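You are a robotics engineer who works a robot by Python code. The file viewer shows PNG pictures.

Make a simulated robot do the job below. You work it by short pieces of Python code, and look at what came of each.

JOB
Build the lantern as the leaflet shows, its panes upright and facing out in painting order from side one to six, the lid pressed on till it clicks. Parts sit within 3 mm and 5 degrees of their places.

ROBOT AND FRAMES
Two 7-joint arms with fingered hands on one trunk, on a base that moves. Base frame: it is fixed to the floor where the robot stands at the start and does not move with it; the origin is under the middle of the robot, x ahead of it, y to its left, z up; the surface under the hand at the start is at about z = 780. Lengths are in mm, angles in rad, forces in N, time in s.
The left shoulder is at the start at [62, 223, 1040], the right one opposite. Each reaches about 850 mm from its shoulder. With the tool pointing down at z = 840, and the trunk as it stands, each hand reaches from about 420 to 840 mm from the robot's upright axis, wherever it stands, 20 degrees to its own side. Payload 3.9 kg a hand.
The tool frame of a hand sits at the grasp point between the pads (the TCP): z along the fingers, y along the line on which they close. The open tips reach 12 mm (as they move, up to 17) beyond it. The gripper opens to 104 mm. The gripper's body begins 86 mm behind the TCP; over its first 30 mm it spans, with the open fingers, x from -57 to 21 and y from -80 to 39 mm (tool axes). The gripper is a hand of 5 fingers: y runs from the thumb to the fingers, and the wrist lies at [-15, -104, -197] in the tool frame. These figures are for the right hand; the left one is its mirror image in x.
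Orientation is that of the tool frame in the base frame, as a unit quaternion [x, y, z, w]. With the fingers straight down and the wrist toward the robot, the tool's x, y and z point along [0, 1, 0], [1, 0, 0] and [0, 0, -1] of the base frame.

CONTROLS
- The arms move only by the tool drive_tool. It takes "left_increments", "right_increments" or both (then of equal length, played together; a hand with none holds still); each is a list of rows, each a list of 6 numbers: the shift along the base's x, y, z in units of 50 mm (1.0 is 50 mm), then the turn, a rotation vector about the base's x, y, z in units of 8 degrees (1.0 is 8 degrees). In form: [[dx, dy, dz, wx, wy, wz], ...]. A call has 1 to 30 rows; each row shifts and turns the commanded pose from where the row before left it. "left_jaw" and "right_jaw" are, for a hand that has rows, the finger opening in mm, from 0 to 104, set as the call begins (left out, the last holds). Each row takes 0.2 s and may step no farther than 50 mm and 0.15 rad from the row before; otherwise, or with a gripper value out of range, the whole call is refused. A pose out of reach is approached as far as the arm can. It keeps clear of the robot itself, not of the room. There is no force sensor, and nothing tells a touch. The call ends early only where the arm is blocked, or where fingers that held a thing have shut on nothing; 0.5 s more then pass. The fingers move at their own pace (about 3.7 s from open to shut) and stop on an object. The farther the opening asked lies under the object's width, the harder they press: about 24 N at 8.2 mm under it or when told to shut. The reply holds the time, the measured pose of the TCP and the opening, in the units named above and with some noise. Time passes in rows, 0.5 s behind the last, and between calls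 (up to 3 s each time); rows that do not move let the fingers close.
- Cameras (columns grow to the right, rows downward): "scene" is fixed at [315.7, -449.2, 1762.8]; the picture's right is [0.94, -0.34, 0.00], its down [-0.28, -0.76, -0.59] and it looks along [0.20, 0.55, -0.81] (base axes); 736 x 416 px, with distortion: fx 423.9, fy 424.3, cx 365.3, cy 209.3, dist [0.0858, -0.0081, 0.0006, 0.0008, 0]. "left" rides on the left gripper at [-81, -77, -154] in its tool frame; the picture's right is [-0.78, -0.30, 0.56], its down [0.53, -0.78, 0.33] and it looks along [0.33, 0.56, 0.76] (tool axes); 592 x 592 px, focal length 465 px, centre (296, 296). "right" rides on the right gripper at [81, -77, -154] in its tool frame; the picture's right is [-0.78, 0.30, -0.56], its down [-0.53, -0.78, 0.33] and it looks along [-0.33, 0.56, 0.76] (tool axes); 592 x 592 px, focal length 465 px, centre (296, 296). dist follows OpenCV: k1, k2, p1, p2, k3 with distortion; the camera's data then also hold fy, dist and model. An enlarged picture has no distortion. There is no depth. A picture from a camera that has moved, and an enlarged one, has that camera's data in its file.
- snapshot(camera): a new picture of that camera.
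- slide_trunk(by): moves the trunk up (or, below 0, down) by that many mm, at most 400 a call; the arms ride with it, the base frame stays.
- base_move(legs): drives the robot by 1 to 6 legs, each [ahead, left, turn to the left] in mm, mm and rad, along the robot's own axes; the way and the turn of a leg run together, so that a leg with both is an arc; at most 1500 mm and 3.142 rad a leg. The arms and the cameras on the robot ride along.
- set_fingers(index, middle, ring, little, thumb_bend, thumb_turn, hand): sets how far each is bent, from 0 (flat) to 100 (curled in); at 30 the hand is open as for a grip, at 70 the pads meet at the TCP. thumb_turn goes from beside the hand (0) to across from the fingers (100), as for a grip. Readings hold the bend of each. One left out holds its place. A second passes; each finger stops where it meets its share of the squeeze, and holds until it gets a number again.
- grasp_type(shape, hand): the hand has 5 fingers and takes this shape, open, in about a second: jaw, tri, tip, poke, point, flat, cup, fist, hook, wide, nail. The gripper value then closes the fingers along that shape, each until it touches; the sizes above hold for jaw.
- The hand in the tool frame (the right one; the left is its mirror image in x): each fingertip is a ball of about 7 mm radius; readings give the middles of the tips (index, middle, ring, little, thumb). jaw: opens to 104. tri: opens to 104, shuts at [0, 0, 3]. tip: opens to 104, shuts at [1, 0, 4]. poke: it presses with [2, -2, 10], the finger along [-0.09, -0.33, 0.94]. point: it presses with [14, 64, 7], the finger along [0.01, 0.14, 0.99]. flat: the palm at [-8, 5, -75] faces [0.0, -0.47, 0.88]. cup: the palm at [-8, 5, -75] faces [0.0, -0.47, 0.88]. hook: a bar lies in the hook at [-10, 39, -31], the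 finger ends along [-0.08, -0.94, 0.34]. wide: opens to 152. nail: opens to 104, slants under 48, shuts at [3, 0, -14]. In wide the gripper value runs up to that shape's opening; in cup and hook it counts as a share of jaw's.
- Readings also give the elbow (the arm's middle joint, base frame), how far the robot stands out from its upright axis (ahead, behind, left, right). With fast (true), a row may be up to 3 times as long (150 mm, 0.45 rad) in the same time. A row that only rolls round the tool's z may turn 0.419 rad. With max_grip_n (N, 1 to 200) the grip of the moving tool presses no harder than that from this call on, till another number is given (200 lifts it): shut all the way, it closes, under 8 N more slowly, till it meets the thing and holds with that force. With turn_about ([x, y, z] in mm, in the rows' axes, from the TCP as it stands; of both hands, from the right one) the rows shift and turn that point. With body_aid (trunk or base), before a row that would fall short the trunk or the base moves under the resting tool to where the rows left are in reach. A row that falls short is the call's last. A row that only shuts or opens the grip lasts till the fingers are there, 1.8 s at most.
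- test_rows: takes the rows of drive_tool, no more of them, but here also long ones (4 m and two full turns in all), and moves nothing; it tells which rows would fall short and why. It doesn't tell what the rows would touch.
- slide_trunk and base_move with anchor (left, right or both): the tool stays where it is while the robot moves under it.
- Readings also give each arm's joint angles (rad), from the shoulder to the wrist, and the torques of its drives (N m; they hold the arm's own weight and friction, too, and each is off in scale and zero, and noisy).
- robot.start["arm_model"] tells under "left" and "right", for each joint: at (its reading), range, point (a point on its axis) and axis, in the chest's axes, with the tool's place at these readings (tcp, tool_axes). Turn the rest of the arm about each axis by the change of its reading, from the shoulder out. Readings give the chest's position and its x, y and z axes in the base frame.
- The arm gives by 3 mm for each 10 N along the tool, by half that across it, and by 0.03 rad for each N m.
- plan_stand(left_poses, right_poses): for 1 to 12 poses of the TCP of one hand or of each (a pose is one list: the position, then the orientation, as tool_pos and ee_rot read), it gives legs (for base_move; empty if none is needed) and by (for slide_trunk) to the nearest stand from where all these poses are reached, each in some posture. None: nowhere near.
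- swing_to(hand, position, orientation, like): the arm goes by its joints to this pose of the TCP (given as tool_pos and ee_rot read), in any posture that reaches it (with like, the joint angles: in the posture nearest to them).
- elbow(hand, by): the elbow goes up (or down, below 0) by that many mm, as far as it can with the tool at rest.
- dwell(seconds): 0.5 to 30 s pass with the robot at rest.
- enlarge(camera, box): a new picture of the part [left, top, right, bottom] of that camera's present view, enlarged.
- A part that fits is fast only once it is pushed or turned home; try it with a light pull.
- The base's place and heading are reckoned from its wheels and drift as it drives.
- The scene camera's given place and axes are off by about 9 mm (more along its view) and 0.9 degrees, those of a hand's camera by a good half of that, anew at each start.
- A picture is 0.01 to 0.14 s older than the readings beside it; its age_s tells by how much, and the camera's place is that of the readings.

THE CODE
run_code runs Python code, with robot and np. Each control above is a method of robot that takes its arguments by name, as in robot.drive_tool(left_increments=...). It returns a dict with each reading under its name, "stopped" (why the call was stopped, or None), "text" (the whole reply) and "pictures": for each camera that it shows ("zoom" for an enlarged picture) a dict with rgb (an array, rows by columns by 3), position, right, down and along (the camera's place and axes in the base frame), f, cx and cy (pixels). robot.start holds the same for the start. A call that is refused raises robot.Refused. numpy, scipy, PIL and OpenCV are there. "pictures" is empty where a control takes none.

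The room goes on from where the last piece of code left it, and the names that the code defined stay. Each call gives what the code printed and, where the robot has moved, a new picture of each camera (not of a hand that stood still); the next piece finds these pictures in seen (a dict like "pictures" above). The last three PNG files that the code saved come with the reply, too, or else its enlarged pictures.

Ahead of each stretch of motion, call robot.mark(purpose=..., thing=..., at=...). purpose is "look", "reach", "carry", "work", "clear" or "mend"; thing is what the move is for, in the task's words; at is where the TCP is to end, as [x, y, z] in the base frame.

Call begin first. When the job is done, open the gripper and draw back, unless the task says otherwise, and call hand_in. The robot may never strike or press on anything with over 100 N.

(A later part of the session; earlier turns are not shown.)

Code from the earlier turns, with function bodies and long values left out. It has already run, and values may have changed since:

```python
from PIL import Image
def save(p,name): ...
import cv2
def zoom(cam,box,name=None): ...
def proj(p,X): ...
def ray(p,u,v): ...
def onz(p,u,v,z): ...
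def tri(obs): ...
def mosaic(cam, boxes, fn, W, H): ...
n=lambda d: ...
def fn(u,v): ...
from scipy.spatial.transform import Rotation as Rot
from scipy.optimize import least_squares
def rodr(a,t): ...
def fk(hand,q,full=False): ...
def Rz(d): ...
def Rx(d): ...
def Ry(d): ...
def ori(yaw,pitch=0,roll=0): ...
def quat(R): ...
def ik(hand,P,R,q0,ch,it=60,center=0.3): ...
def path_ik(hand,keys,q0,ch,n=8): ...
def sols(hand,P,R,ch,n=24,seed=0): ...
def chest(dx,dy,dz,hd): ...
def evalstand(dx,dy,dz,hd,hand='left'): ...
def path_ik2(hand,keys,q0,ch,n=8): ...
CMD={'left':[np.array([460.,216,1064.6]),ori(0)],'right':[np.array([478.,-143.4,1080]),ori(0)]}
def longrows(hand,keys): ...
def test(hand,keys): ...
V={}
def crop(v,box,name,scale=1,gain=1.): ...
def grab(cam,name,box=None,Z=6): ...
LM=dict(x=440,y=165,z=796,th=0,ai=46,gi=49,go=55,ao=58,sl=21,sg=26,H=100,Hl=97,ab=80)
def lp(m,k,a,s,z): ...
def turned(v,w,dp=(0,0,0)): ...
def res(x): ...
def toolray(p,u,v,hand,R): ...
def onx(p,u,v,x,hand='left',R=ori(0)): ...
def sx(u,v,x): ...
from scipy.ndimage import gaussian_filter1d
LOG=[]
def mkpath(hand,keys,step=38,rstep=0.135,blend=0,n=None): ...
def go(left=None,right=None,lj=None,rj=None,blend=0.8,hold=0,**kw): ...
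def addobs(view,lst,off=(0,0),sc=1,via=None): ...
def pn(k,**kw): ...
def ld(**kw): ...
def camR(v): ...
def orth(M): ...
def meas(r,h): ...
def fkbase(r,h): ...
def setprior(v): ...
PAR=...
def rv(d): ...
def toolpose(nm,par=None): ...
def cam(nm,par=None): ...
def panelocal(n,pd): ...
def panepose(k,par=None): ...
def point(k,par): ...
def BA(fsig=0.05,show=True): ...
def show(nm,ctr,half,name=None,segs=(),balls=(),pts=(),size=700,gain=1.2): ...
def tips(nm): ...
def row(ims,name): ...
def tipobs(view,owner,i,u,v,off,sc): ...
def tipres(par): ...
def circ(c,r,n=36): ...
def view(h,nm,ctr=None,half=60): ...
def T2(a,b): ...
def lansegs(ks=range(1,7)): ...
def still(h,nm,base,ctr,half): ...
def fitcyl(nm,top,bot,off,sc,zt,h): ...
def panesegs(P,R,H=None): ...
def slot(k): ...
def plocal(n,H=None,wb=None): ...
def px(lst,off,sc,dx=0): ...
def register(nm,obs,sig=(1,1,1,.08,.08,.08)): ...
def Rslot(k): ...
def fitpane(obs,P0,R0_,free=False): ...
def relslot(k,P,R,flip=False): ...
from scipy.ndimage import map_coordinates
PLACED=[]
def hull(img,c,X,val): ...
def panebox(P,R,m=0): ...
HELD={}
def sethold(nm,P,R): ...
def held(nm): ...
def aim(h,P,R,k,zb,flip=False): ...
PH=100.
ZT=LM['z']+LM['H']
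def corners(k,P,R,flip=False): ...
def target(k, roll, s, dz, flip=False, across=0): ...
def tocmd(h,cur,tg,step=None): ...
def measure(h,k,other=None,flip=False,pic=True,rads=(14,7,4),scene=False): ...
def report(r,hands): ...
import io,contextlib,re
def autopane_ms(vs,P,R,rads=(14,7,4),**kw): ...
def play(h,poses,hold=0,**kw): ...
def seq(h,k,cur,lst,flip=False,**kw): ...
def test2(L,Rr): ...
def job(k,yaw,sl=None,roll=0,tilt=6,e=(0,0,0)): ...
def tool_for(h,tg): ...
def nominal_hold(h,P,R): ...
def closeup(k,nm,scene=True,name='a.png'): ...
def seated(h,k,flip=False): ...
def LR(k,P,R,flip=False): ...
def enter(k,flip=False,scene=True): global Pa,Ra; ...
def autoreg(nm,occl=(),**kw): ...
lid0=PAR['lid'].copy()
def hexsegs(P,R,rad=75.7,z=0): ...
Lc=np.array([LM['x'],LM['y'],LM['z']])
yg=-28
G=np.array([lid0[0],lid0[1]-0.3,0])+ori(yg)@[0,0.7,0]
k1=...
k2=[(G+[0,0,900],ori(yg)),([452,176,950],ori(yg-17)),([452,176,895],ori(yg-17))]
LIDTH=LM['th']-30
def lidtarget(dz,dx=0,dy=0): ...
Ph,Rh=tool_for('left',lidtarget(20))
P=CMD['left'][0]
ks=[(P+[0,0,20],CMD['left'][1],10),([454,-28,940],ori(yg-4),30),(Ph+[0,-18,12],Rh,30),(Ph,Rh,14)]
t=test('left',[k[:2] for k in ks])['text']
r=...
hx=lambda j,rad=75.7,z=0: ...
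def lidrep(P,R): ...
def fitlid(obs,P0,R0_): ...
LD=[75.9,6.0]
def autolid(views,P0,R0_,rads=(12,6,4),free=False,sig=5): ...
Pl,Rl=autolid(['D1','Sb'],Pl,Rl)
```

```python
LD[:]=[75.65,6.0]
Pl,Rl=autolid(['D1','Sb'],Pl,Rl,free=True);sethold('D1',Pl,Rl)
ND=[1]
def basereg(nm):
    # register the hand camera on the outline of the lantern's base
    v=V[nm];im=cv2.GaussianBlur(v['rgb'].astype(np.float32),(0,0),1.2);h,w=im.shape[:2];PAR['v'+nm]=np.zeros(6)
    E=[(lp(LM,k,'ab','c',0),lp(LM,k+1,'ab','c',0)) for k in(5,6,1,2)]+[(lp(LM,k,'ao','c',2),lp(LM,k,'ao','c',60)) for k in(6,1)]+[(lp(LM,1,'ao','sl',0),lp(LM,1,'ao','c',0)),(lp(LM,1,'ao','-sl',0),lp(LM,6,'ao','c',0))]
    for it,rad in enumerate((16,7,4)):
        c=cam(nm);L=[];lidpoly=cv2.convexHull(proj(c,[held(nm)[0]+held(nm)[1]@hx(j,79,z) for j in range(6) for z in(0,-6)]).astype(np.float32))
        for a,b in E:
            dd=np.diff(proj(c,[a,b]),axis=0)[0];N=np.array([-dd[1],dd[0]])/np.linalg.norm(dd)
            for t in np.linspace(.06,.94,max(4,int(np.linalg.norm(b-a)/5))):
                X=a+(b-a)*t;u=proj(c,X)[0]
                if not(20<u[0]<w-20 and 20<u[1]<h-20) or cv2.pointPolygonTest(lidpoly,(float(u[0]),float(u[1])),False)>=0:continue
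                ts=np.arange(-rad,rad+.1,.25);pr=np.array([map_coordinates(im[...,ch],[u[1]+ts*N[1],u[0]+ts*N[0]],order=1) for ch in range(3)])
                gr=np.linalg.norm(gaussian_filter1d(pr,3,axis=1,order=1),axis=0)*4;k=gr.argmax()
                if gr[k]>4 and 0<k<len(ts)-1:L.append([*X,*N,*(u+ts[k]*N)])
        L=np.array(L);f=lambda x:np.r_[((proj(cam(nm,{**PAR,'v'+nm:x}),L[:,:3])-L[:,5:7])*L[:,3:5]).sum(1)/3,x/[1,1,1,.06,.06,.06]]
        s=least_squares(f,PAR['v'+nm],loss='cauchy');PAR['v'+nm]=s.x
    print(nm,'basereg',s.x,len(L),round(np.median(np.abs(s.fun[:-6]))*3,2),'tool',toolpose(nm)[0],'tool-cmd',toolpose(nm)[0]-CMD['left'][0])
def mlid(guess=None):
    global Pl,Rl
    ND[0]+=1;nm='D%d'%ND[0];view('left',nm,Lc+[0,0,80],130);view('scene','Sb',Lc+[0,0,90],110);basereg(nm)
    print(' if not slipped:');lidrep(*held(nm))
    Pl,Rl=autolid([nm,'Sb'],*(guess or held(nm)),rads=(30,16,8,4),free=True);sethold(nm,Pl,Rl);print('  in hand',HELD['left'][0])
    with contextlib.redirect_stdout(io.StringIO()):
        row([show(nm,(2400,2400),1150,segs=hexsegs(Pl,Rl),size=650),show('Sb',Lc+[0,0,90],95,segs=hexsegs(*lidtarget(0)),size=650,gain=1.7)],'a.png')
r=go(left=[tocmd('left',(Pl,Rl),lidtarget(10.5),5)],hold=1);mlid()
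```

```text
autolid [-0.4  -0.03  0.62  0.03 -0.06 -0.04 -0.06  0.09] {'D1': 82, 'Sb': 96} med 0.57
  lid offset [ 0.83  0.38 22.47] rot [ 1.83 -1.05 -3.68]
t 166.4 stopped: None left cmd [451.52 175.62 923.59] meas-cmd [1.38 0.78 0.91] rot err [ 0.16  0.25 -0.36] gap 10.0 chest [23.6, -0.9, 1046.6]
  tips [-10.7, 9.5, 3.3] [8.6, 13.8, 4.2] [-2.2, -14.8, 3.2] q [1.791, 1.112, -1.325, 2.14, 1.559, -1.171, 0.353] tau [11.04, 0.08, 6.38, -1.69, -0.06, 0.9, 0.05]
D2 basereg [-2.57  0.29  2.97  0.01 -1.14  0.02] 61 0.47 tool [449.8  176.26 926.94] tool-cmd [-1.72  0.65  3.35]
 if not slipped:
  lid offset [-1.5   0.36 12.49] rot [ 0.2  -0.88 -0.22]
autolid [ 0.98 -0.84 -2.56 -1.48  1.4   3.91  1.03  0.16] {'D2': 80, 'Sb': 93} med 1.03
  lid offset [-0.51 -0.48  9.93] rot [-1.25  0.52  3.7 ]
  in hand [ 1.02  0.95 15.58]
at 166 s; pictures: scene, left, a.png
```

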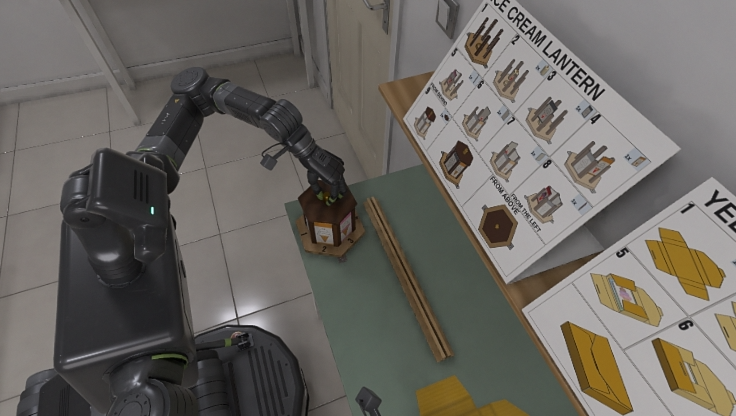

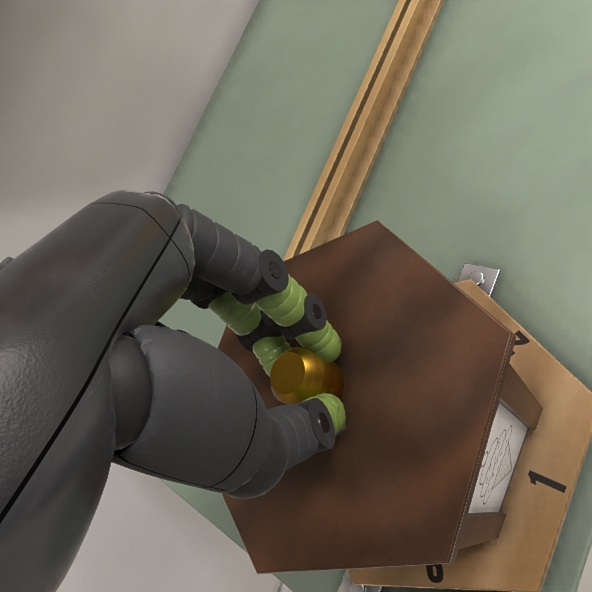

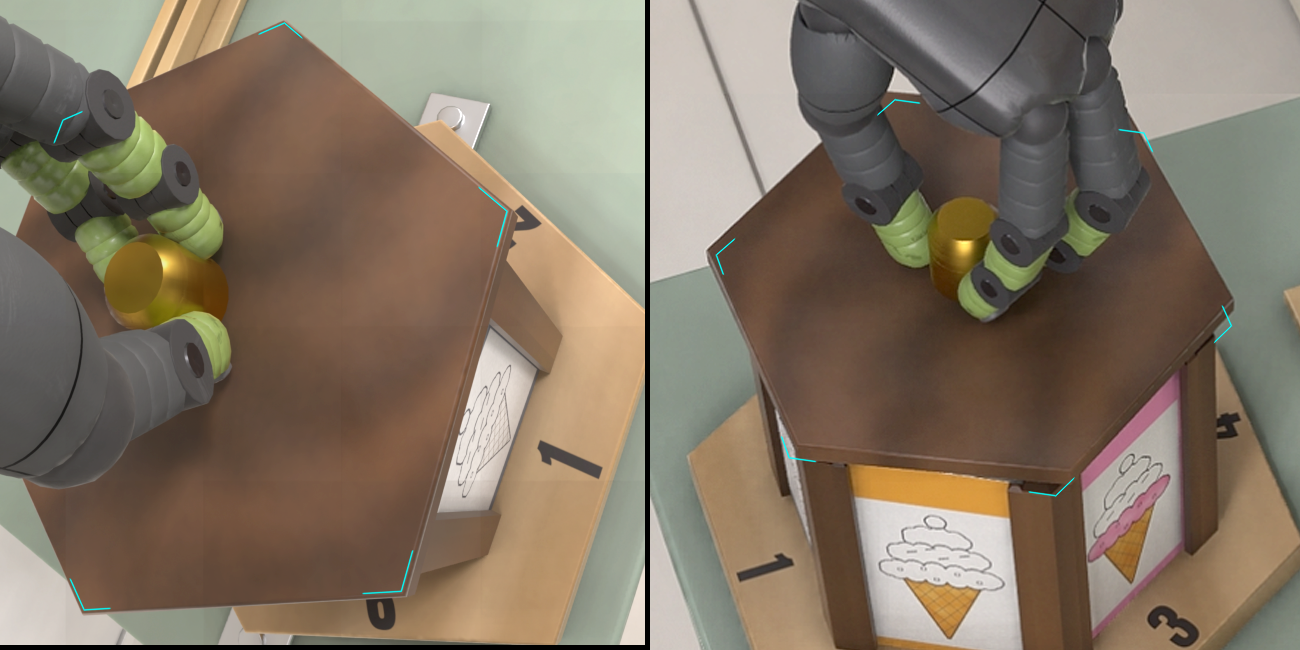

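```python
def basereg(nm):
    v=V[nm];im=cv2.GaussianBlur(v['rgb'].astype(np.float32),(0,0),1.2);h,w=im.shape[:2];PAR['v'+nm]=np.zeros(6)
    E=[(lp(LM,k,'ab','c',0),lp(LM,k+1,'ab','c',0)) for k in(5,6,2)]+[(lp(LM,1,'ab','c',-13),lp(LM,6,'ab','c',-13))]+[(lp(LM,k,'ao','c',2),lp(LM,k,'ao','c',60)) for k in(6,1)]+[(lp(LM,1,'ao','sl',0),lp(LM,1,'ao','c',0)),(lp(LM,1,'ao','-sl',0),lp(LM,6,'ao','c',0))]
    E=[(lp(LM,5,'ab','c',0),lp(LM,6,'ab','c',0)),(lp(LM,6,'ab','c',0),lp(LM,1,'ab','c',0)),(lp(LM,1,'ab','c',0),lp(LM,2,'ab','c',0))]+E[4:]
    for it,rad in enumerate((16,7,4)):
        c=cam(nm);L=[];lidpoly=cv2.convexHull(proj(c,[held(nm)[0]+held(nm)[1]@hx(j,79,z) for j in range(6) for z in(0,-6)]).astype(np.float32))
        for a,b in E:
            dd=np.diff(proj(c,[a,b]),axis=0)[0];N=np.array([-dd[1],dd[0]])/np.linalg.norm(dd)
            for t in np.linspace(.06,.94,max(4,int(np.linalg.norm(b-a)/5))):
                X=a+(b-a)*t;u=proj(c,X)[0]
                if not(20<u[0]<w-20 and 20<u[1]<h-20) or cv2.pointPolygonTest(lidpoly,(float(u[0]),float(u[1])),False)>=0:continue
                ts=np.arange(-rad,rad+.1,.25);pr=np.array([map_coordinates(im[...,ch],[u[1]+ts*N[1],u[0]+ts*N[0]],order=1) for ch in range(3)])
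                gr=np.linalg.norm(gaussian_filter1d(pr,3,axis=1,order=1),axis=0)*4;k=gr.argmax()
                if gr[k]>4 and 0<k<len(ts)-1:L.append([*X,*N,*(u+ts[k]*N)])
        L=np.array(L)
        def f(x):
            e=((proj(cam(nm,{**PAR,'v'+nm:x}),L[:,:3])-L[:,5:7])*L[:,3:5]).sum(1)/4
            return np.r_[np.sign(e)*np.sqrt(np.log1p(e*e))*.6,x/[.8,.8,.8,.05,.05,.05]]
        s=least_squares(f,PAR['v'+nm]);PAR['v'+nm]=s.x
    print(nm,'basereg',s.x,len(L),round(np.median(np.abs(s.fun[:-6]))*4/.6,2),'tool',toolpose(nm)[0],'tool-cmd',toolpose(nm)[0]-CMD['left'][0])
basereg('D2');Pl,Rl=autolid(['D2','Sb'],Pl+[1,0,0],Rl,rads=(20,12,8,4),free=True);sethold('D2',Pl,Rl);print(HELD['left'][0])
```

```text
D2 basereg [-0.76  0.35 -0.66  0.01 -0.    0.  ] 73 1.03 tool [451.61 176.32 923.31] tool-cmd [ 0.09  0.7  -0.28]
autolid [-0.85  0.01 -1.41  0.06  1.07  0.03  0.02  0.18] {'D2': 82, 'Sb': 96} med 0.44
  lid offset [-0.37 -0.46  8.52] rot [-1.15  1.59  3.75]
[ 0.02 -0.04 13.37]
at 166 s; pictures: none, as the robot has not moved
```

```python
r=play('left',[tocmd('left',(Pl,Rl),lidtarget(d)) for d in(9,8,6,4)]);mlid()
```

```text
t 167.5 stopped: None left cmd [451.47 175.8  919.06] meas-cmd [0.93 2.4  2.14] rot err [-0.05  0.21 -0.09] gap 9.8 chest [23.6, -0.9, 1046.6]
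  tips [-12.6, 8.2, 4.0] [8.6, 13.8, 4.2] [-2.2, -14.8, 3.2] q [1.773, 1.119, -1.321, 2.145, 1.56, -1.15, 0.276] tau [10.83, 0.24, 6.31, -1.08, -0.13, 0.92, 0.09]
D3 basereg [-0.2   0.29 -1.07  0.   -0.01  0.  ] 69 1.29 tool [451.69 177.01 919.13] tool-cmd [0.22 1.21 0.06]
 if not slipped:
  lid offset [0.09 0.44 4.33] rot [-0.29 -0.07  0.18]
autolid [ 0.25 -0.19 -0.05  0.08  0.54 -0.55  0.06  0.04] {'D3': 80, 'Sb': 92} med 0.41
  lid offset [0.33 0.25 4.27] rot [-0.2   0.46 -0.37]
  in hand [ 0.06  0.28 13.43]
at 167 s; pictures: scene, left, a.png
```

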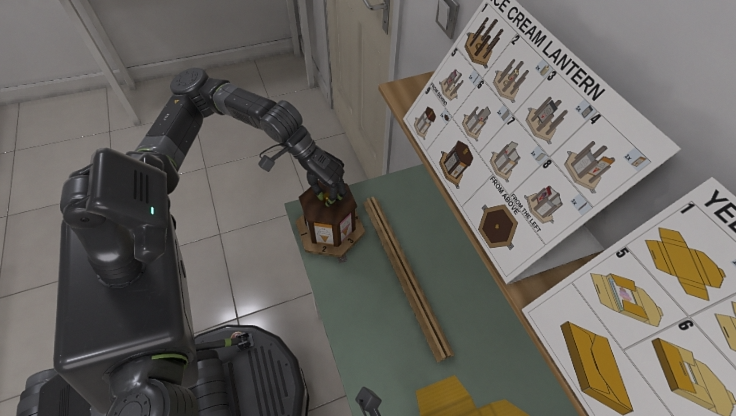

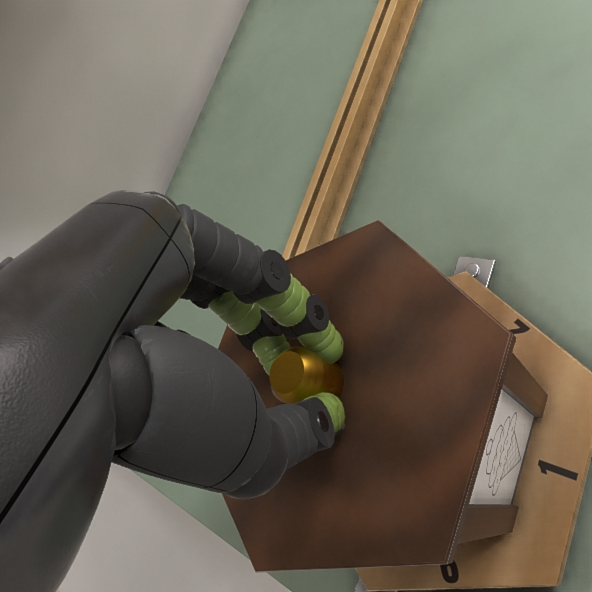

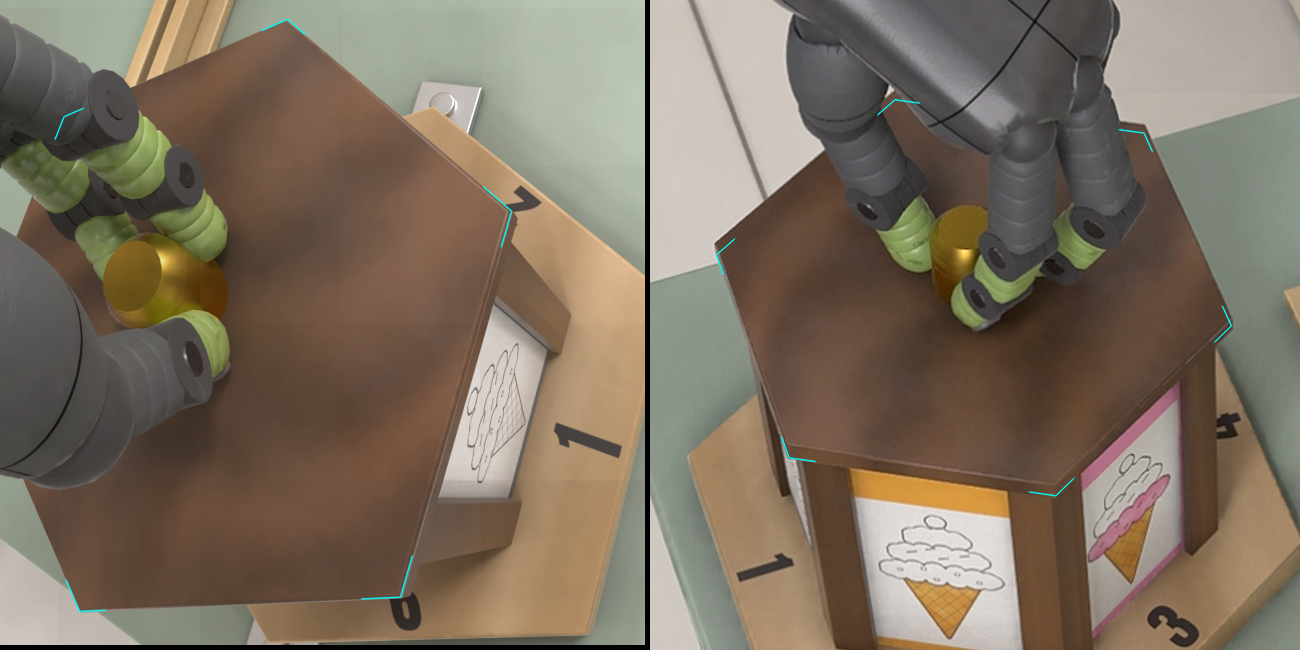

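```python
def force(r,r0,h='left'):
    p,R_,pts,ax=fk(h,r[h+'_joint angles'],True);A=np.array(r['chest axes']).T;J=(A@np.cross(ax,p-pts).T)
    dt=np.array(r[h+'_joint torques'])-r0[h+'_joint torques'];w=1/np.array([.8,.8,.4,.4,.15,.15,.08])
    print('  dtau',dt,'Jz',J[2]/1000,'Fz est',round(float((J[2]/1000*w)@(dt*w)/((J[2]/1000*w)@(J[2]/1000*w))),1))
rfree=LOG[-1];ref=[tocmd('left',(Pl,Rl),lidtarget(0))][0]
robot.mark(purpose='work',thing='lid, pressed on till it clicks',at=ref[0].tolist())
r=play('left',[(ref[0]+[0,0,d],ref[1]) for d in(2,0,-2.5,-5,-7)],hold=1);force(r,rfree);mlid(lidtarget(0.5))
```

```text
t 168.9 stopped: None left cmd [451.04 175.5  907.78] meas-cmd [-0.24  0.4   9.12] rot err [-0.01 -0.21  0.16] gap 10.7 chest [21.3, -0.8, 1045.8]
  tips [-12.9, 4.6, 1.8] [9.1, 14.5, 3.5] [-1.0, -14.1, 2.3] q [1.761, 1.121, -1.325, 2.164, 1.522, -1.14, 0.3] tau [6.09, -0.27, 1.6, -1.39, -0.17, -0.06, -0.03]
  dtau [-4.74 -0.51 -4.71 -0.31 -0.04 -0.98 -0.12] Jz [ 0.39  0.    0.37 -0.05 -0.02  0.11  0.01] Fz est -11.2
D4 basereg [-0.42 -0.1   0.07 -0.    0.    0.  ] 50 0.3 tool [450.62 175.35 912.33] tool-cmd [-0.42 -0.15  4.55]
 if not slipped:
  lid offset [-0.52 -1.34 -2.52] rot [ 0.09 -0.43  0.17]
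autolid [-0.3  -0.9  -0.44 -0.01 -0.03 -0.33 -0.67 -0.44] {'D4': 79, 'Sb': 89} med 0.72
  lid offset [-0.3  -0.9   0.06] rot [-0.01 -0.03 -0.33]
  in hand [ 0.55  0.18 10.86]
at 169 s; pictures: scene, left, a.png
```

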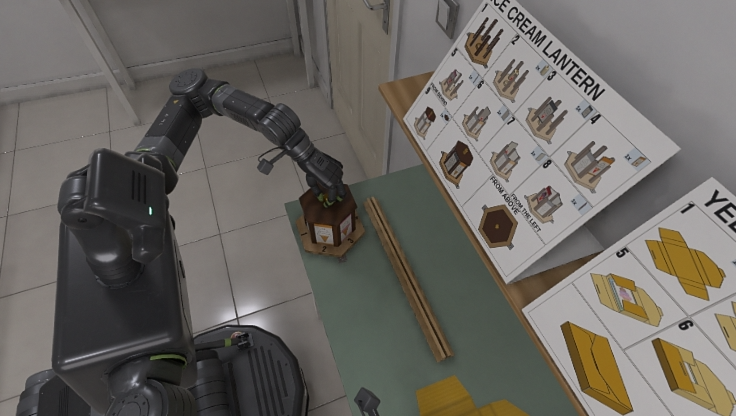

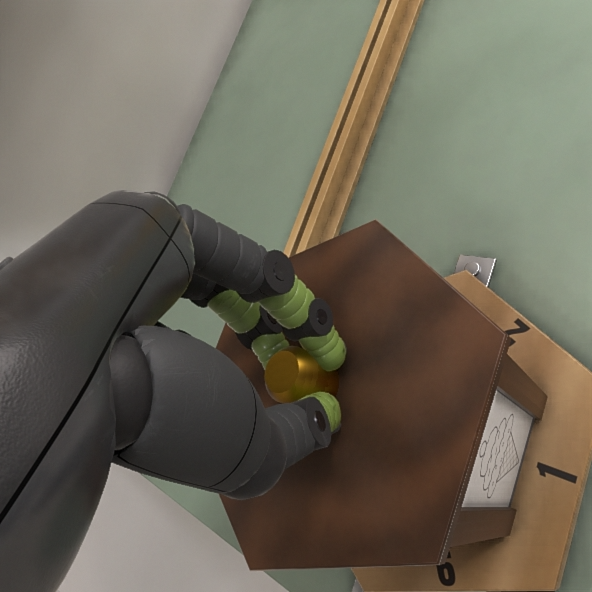

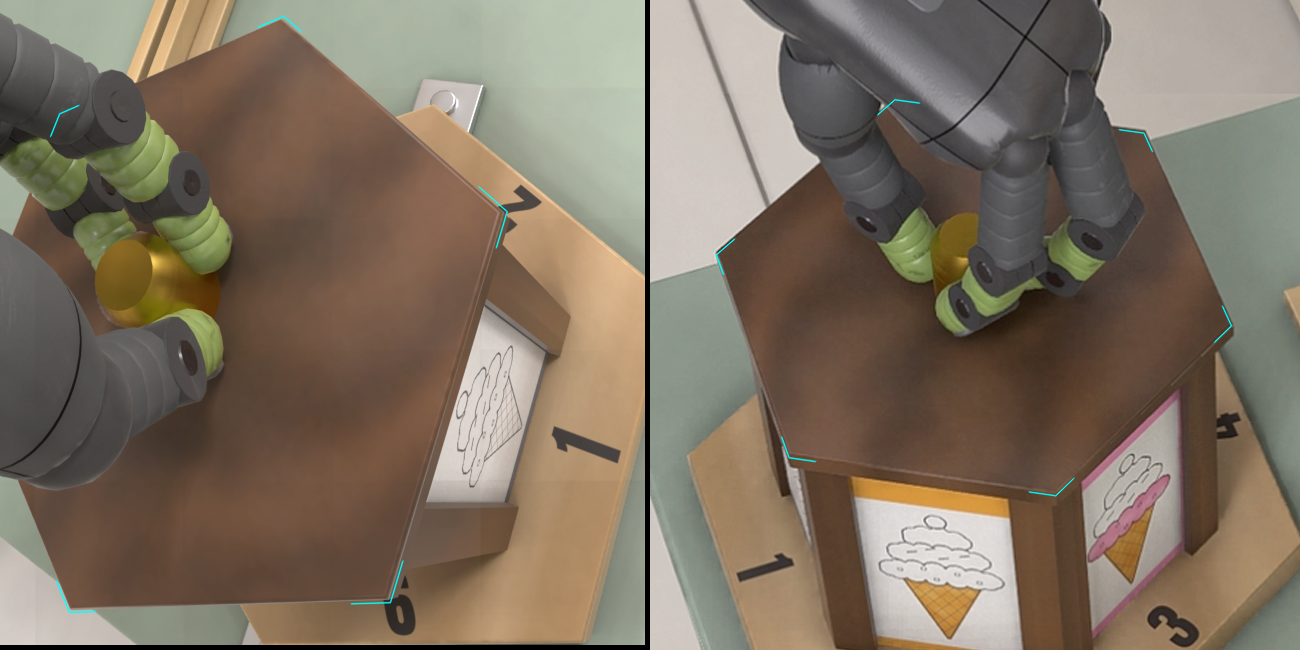

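```python
SbA=V['Sb']['rgb'].copy()
r=play('left',[(ref[0]+[0,0.3,d],ref[1]) for d in(-9.5,-12,-14.5)],hold=1);force(r,rfree);mlid(lidtarget(0))
def lidshift(A,B):
    c=cam('S1');o=[]
    for j in(3,4,5,0):
        u=proj(c,lidtarget(0)[0]+lidtarget(0)[1]@hx(j))[0].astype(int);g=lambda I:cv2.cvtColor(I[u[1]-30:u[1]+30,u[0]-30:u[0]+30],cv2.COLOR_RGB2GRAY).astype(np.float32)
        o.append(np.hstack([cv2.resize(I[u[1]-40:u[1]+40,u[0]-40:u[0]+40],None,fx=2.5,fy=2.5,interpolation=cv2.INTER_CUBIC) for I in(A,B)]))
    Image.fromarray(np.clip(np.hstack(o)*2.2,0,255).astype(np.uint8)).save('b.png')
lidshift(SbA,V['Sb']['rgb'])
```

```text
t 169.9 stopped: None left cmd [451.04 175.8  900.28] meas-cmd [-4.14 -4.1  15.82] rot err [ 0.05 -0.06  0.01] gap 10.7 chest [19.7, -1.2, 1047.2]
  tips [-8.4, 5.6, 2.8] [10.2, 16.7, 4.0] [3.0, -13.8, 2.6] q [1.756, 1.119, -1.326, 2.168, 1.518, -1.138, 0.304] tau [2.93, 0.3, -1.89, -3.4, -1.62, -1.08, -0.34]
  dtau [-7.9   0.06 -8.2  -2.32 -1.49 -2.   -0.43] Jz [ 0.39  0.    0.37 -0.05 -0.02  0.11  0.01] Fz est -19.5
D5 basereg [-0.03  1.02  0.08  0.01 -0.   -0.  ] 24 0.32 tool [449.2  174.96 908.28] tool-cmd [-1.84 -0.84  8.  ]
 if not slipped:
  lid offset [-1.74 -1.29 -4.  ] rot [ 0.    0.04 -0.49]
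autolid [ 0.31 -0.27 -2.28 -0.09  0.42 -0.23  0.54 -4.77] {'D5': 47, 'Sb': 86} med 0.4
  lid offset [ 0.31 -0.27 -2.28] rot [-0.09  0.42 -0.23]
  in hand [2.72 0.94 9.17]
at 170 s; pictures: scene, left, a.png, b.png
```

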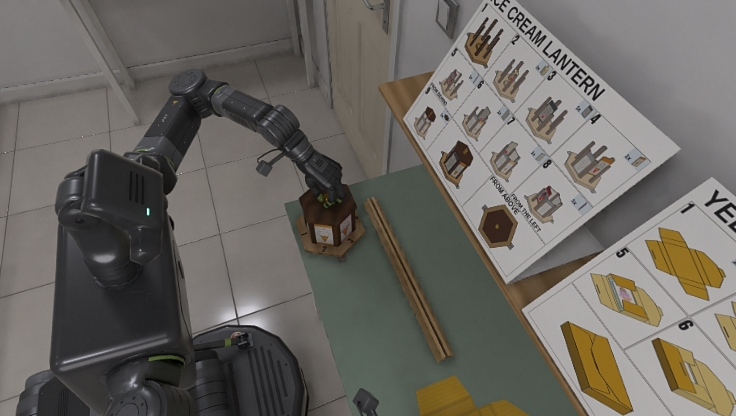

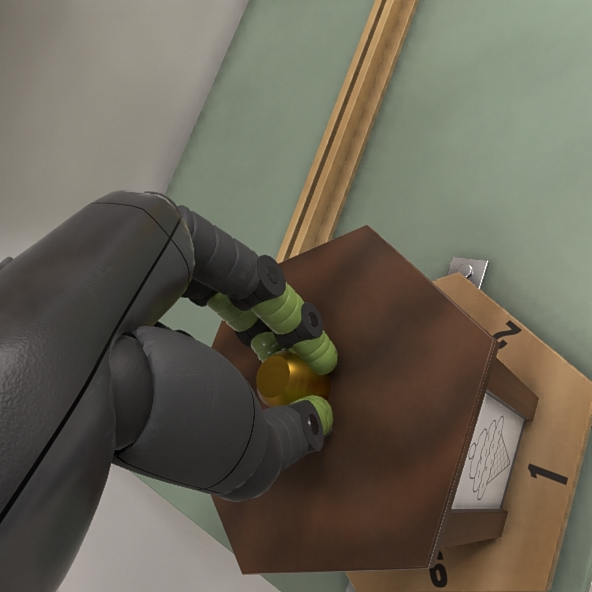

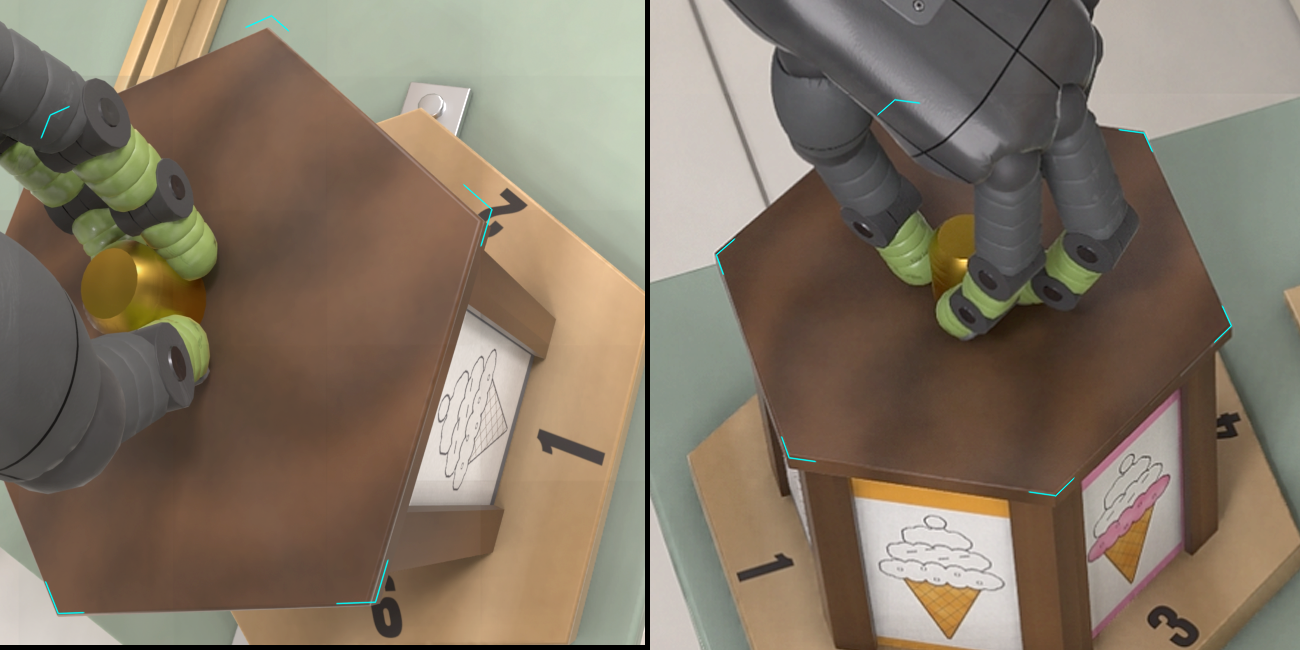

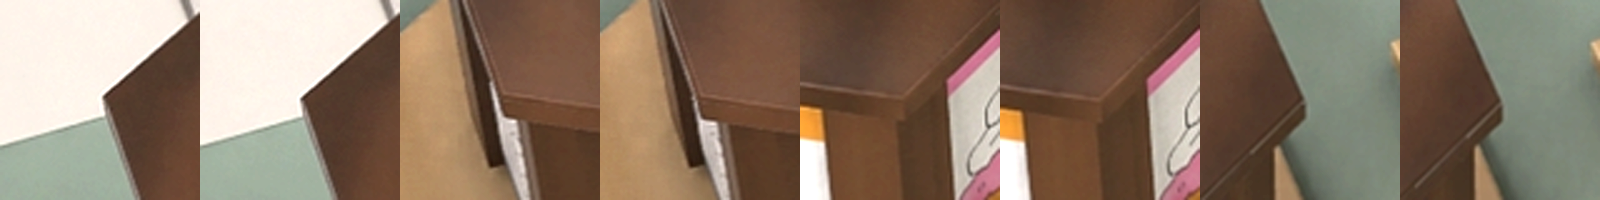

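```python
SbA=V['Sb']['rgb'].copy()
robot.mark(purpose='work',thing='lid, light pull to check the click',at=(ref[0]+[0,0,2]).tolist())
r=play('left',[(ref[0]+[0,0.3,d],ref[1]) for d in(-10,-5,-2,0,2)],hold=1);force(r,rfree);mlid(lidtarget(0));lidshift(SbA,V['Sb']['rgb'])
```

```text
t 171.2 stopped: None left cmd [451.04 175.8  916.78] meas-cmd [-4.24 -3.1  -0.88] rot err [-0.02  0.4  -0.35] gap 10.2 chest [23.2, -2.6, 1046.3]
  tips [-8.4, 5.6, 2.8] [10.2, 16.7, 4.0] [1.4, -14.4, 1.9] q [1.759, 1.119, -1.318, 2.168, 1.536, -1.148, 0.3] tau [13.15, 1.88, 7.9, -4.83, -2.26, 0.91, -0.1]
  dtau [ 2.32  1.64  1.59 -3.75 -2.13 -0.01 -0.19] Jz [ 0.39  0.    0.37 -0.05 -0.01  0.11  0.01] Fz est 4.6
D6 basereg [-0.98 -0.98  0.11 -0.01  0.01 -0.  ] 37 0.32 tool [448.11 173.01 916.66] tool-cmd [-2.92 -2.79 -0.12]
 if not slipped:
  lid offset [-0.87 -2.24  6.08] rot [-0.17  1.03 -0.48]
autolid [-0.15 -0.36  4.11 -0.03 -0.13 -0.25 -0.85  4.52] {'D6': 71, 'Sb': 85} med 0.42
  lid offset [-0.15 -0.36  4.11] rot [-0.03 -0.13 -0.25]
  in hand [ 4.56  0.1  11.13]
at 171 s; pictures: scene, a.png, b.png
```

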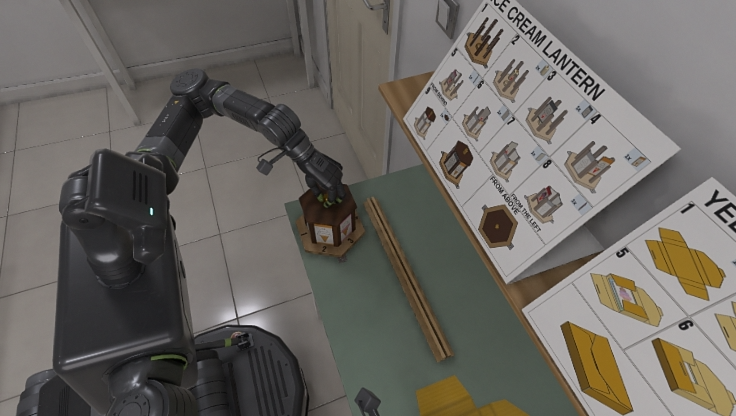

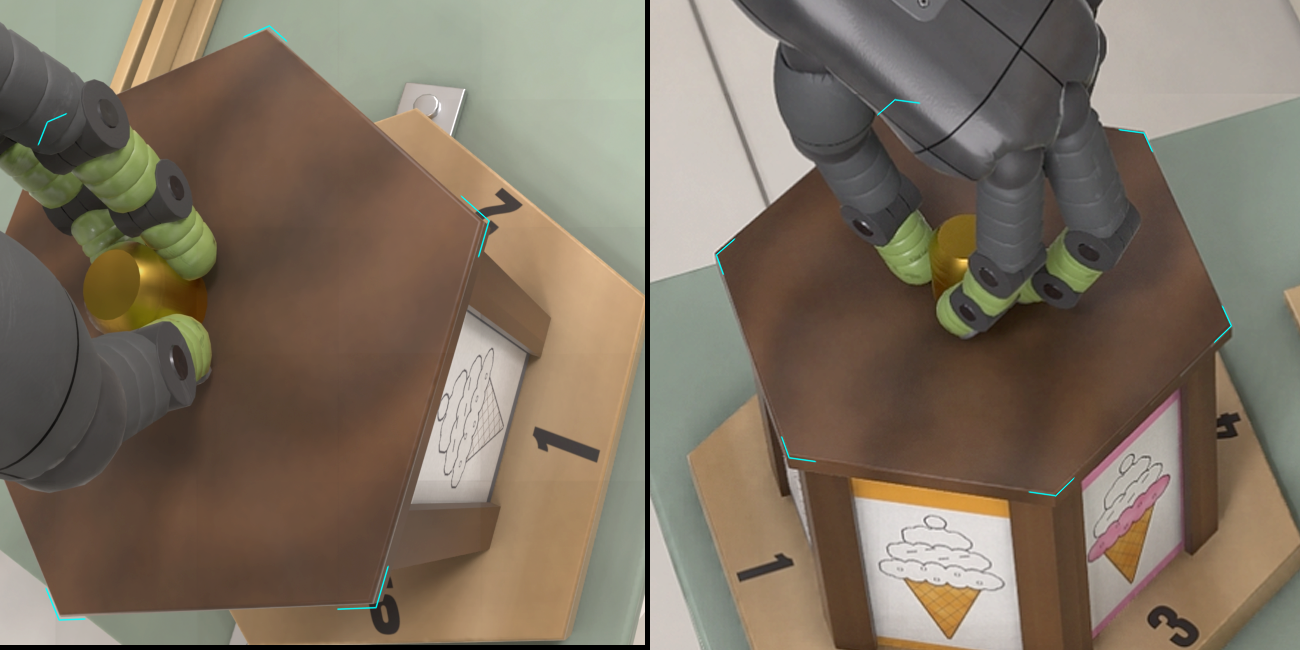

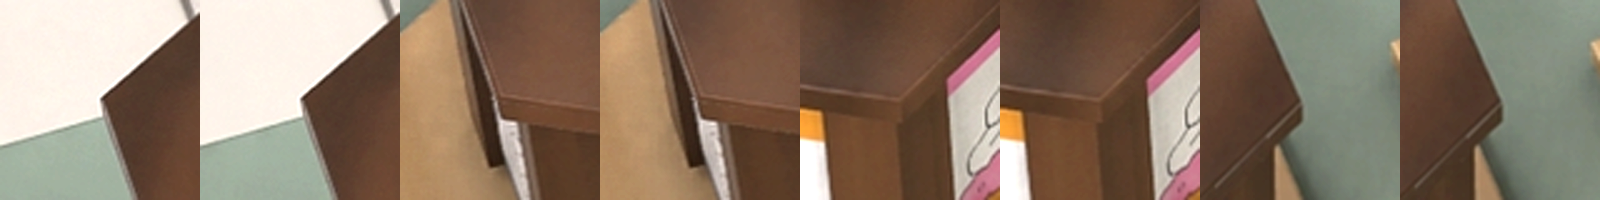

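```python
P,R=CMD['left']
r=play('left',[(P+[-2.2,-1.9,0],R),(P+[-4.4,-3.8,1],R),(P+[-4.4,-3.8,3],R)],hold=1);force(r,rfree)
view('scene','Sb',Lc+[0,0,90],110);lidshift(SbA,V['Sb']['rgb'])
show('Sb',Lc+[0,0,100],85,'a.png',segs=hexsegs(*lidtarget(0)),size=600,gain=1.7);
```

```text
t 172.5 stopped: None left cmd [446.64 172.   919.78] meas-cmd [0.86 0.8  1.42] rot err [0.11 0.09 0.12] gap 10.2 chest [23.6, -0.6, 1046.9]
  tips [-7.3, 4.8, 2.9] [7.8, 17.2, 4.7] [1.6, -12.6, 2.5] q [1.77, 1.114, -1.311, 2.175, 1.531, -1.161, 0.319] tau [11.31, -0.8, 6.02, -1.28, -0.43, 0.87, 0.08]
  dtau [ 0.48 -1.04 -0.29 -0.2  -0.3  -0.05 -0.01] Jz [ 0.38  0.    0.37 -0.06 -0.02  0.11  0.01] Fz est -0.2
Sb a.png off (1767, 1025) scale 1.5
at 173 s; pictures: scene, left, b.png, a.png
```

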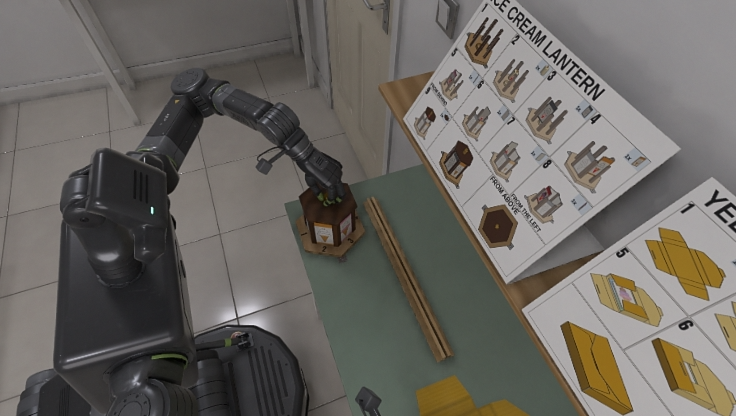

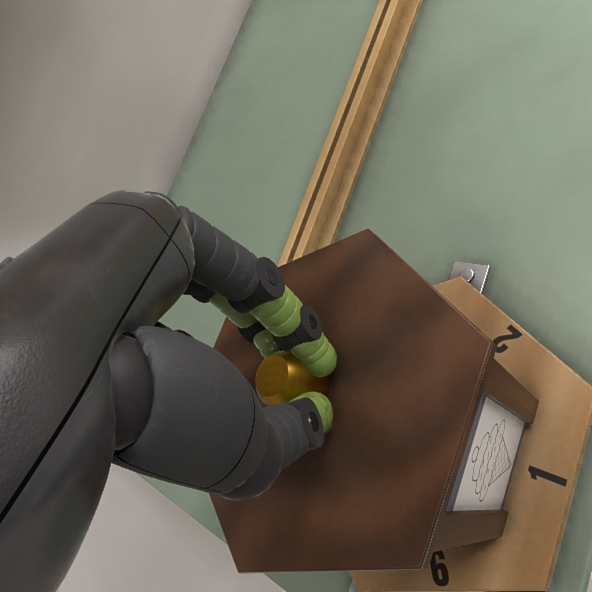

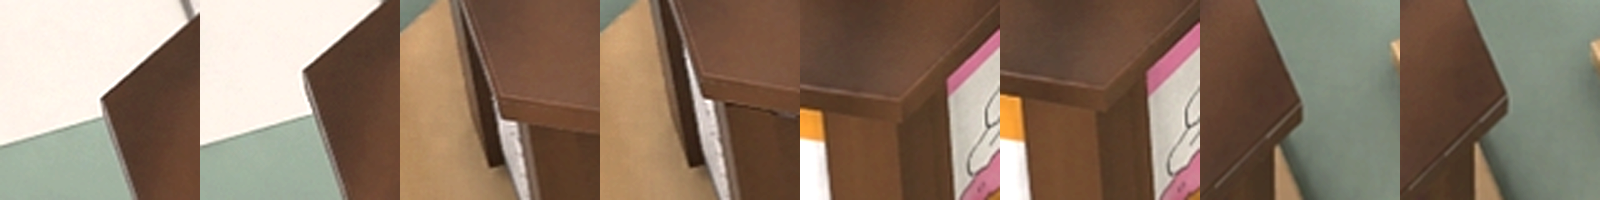

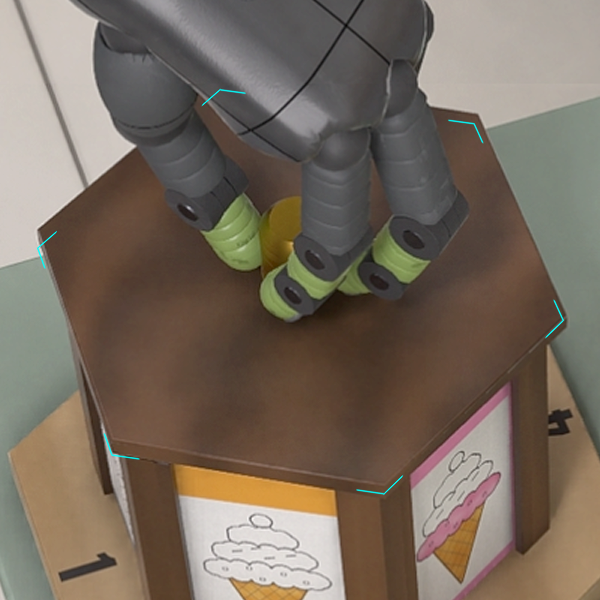

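```python
def force3(r,r0,h='left'):
    p,R_,pts,ax=fk(h,r[h+'_joint angles'],True);A=np.array(r['chest axes']).T;J=(A@np.cross(ax,p-pts).T)/1000
    dt=np.array(r[h+'_joint torques'])-r0[h+'_joint torques'];w=1/np.array([.8,.8,.4,.4,.15,.15,.08])
    F=np.linalg.lstsq(J.T*w[:,None],dt*w,rcond=None)[0];return F
for r_ in LOG[-5:]: print(r_['time'],'F by hand',force3(r_,rfree),'tool',r_['left_tool_pos'],'fk',fkbase(r_,'left')[0])
def lidrise(A,B):
    c=cam('S1');o=[]
    for j in(3,4,5,0,1):
        X=lidtarget(0)[0]+lidtarget(0)[1]@hx(j);u=proj(c,X)[0].astype(int);row_=[]
        for jj,t in((j-1,.15),(j+1,.15)):
            pass
    out=[]
    for j in(2,3,4,5,0):
        b=j in(3,4,5);P0_,R0_=lidtarget(0);a=P0_+R0_@hx(j,75.65,-6*b);e=P0_+R0_@hx(j+1,75.65,-6*b)
        dd=np.diff(proj(c,[a,e]),axis=0)[0];N=np.array([-dd[1],dd[0]])/np.linalg.norm(dd);k=(proj(c,(a+e)/2+[0,0,1])[0]-proj(c,(a+e)/2)[0])@N
        tt=np.linspace(.62,.92,30) if j==2 else np.linspace(.28,.72,40);ts=np.arange(-22,22,.1);pos=[]
        for I in(A,B):
            U=proj(c,a+(e-a)*tt[:,None]);G=I[900:1700,1600:2400].astype(np.float32).mean(2)
            pr=np.mean([map_coordinates(G,[u[1]-900+ts*N[1],u[0]-1600+ts*N[0]],order=1) for u in U],0);g=np.abs(gaussian_filter1d(pr,10,order=1));pos.append(ts[g.argmax()])
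        out.append((j,round(pos[1],1),round(pos[1]-pos[0],1),round(k,2)))
    print('  edge, px from model, px change, px per mm of rise:',[tuple(map(float,o)) for o in out])
lidrise(SbA,V['Sb']['rgb']);lidrise(SbA,SbA)
view('left','D7',Lc+[0,0,80],130);basereg('D7')
Pl,Rl=autolid(['D7','Sb'],lidtarget(4.3)[0],Ry(1.5)@lidtarget(0)[1],rads=(30,16,8,4));sethold('D7',Pl,Rl);print(HELD['left'][0])
```

```text
167.5 F by hand [0. 0. 0.] tool [452.4, 178.2, 921.2] fk [450.56 176.01 922.01]
168.9 F by hand [  2.75  -1.29 -13.49] tool [450.8, 175.9, 916.9] fk [448.3  175.16 916.76]
169.9 F by hand [ 10.17   0.93 -24.84] tool [446.9, 171.7, 916.1] fk [445.78 173.24 917.02]
171.2 F by hand [8.16 5.1  2.66] tool [446.8, 172.7, 915.9] fk [446.02 171.29 917.39]
172.5 F by hand [ 1.4  -0.11 -1.05] tool [447.5, 172.8, 921.2] fk [445.52 171.88 922.91]
  edge, px from model, px change, px per mm of rise: [(2.0, 9.1, 7.5, 1.24), (3.0, -4.5, -4.1, -0.22), (4.0, 12.0, 0.0, -1.32), (5.0, -2.5, -1.8, -1.03), (0.0, 4.5, 4.1, 0.56)]
  edge, px from model, px change, px per mm of rise: [(2.0, 1.6, 0.0, 1.24), (3.0, -0.4, 0.0, -0.22), (4.0, 12.0, 0.0, -1.32), (5.0, -0.7, 0.0, -1.03), (0.0, 0.4, 0.0, 0.56)]
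D7 basereg [-0.62  0.16 -0.35  0.01  0.    0.  ] 62 1.09 tool [446.77 172.53 920.17] tool-cmd [0.13 0.53 0.39]
autolid [ 0.89 -0.39  1.29  1.31 -0.02 -0.45  0.   -0.  ] {'D7': 81, 'Sb': 85} med 0.45
  lid offset [ 0.89 -0.39  5.59] rot [ 1.31  1.48 -0.44]
[ 6.48  1.45 13.23]
at 173 s; pictures: 1942_zoom.png, 1943_zoom.png, 1944_zoom.png
```

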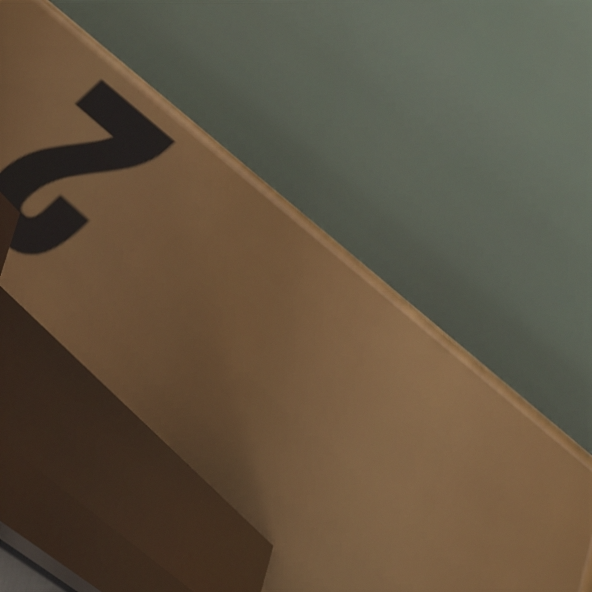

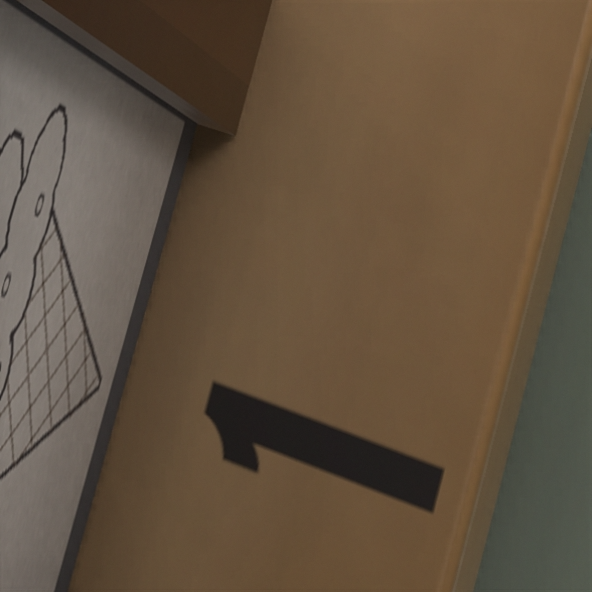

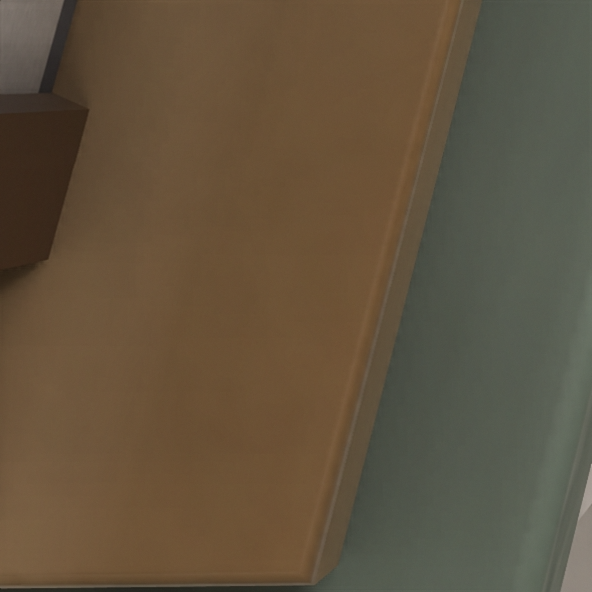

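```python
SEAT=SbA.copy()
P,R=CMD['left']
robot.mark(purpose='mend',thing='lid',at=[451.7,175.5,915])
r=play('left',[(P+[-.3,.2,-2.5],R),(P+[-.5,.3,-4.8],R)])
r=go(left=[(CMD['left'][0],None)],lj=44)
view('scene','Sb',Lc+[0,0,90],110);lidrise(SEAT,V['Sb']['rgb']);lidshift(SEAT,V['Sb']['rgb']);REST=V['Sb']['rgb'].copy()
Rg=ori(-45);G=np.array([LM['x'],LM['y'],0])+Rg@[0,0.7,0]-[0.2,0.8,0]
r=go(left=[(G+[0,0,917],Rg,5)])
view('left','D8',Lc+[0,0,80],130);view('scene','Sb',Lc+[0,0,90],110);sethold('D8',*lidtarget(1));basereg('D8')
Pl,Rl=autolid(['D8','Sb'],*lidtarget(1),rads=(30,16,8,4));sethold('D8',Pl,Rl);print(HELD['left'][0])
```

```text
t 173.4 stopped: None left cmd [446.14 172.3  914.98] meas-cmd [0.46 1.4  1.72] rot err [0.01 0.04 0.12] gap 11.0 chest [23.3, -0.8, 1046.9]
  tips [-7.3, 4.8, 2.9] [8.9, 16.8, 3.6] [1.6, -12.6, 2.5] q [1.759, 1.121, -1.312, 2.183, 1.52, -1.152, 0.321] tau [9.57, -0.44, 5.18, -1.39, -0.27, 0.61, 0.07]
t 175.2 stopped: None left cmd [446.14 172.3  914.98] meas-cmd [0.86 1.3  1.42] rot err [0.13 0.34 0.01] gap 46.6 chest [23.6, -0.9, 1046.9]
  tips [-8.6, 28.6, 3.8] [9.9, 30.1, 4.0] [0.5, -33.5, 3.4] q [1.761, 1.117, -1.314, 2.18, 1.524, -1.155, 0.319] tau [10.08, -0.27, 5.11, -1.0, 0.03, 0.51, 0.07]
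  edge, px from model, px change, px per mm of rise: [(2.0, 4.1, 2.5, 1.24), (3.0, 0.1, 0.5, -0.22), (4.0, -2.2, -14.2, -1.32), (5.0, -2.9, -2.2, -1.03), (0.0, 0.4, 0.0, 0.56)]
t 176.2 stopped: None left cmd [451.96 175.14 917.  ] meas-cmd [ 1.24  0.06 -0.1 ] rot err [-0.   -0.   -0.33] gap 44.7 chest [23.6, -0.8, 1046.9]
  tips [-8.6, 28.6, 3.8] [9.9, 30.1, 4.0] [-0.2, -29.5, 3.2] q [1.763, 1.101, -1.312, 2.142, 1.548, -1.171, 0.283] tau [10.38, 0.42, 6.05, -1.47, -0.02, 0.78, 0.03]
D8 basereg [-0.78  0.19 -0.61  0.   -0.    0.01] 70 0.98 tool [451.9  175.2  916.46] tool-cmd [-0.06  0.07 -0.54]
autolid [-0.29  0.3   0.53  0.03 -0.04 -0.6   0.   -0.  ] {'D8': 78, 'Sb': 87} med 0.44
  lid offset [-0.29  0.3   1.53] rot [ 0.03 -0.04 -0.6 ]
[ 0.69 -1.45 13.5 ]
at 176 s; pictures: scene, left, b.png
```

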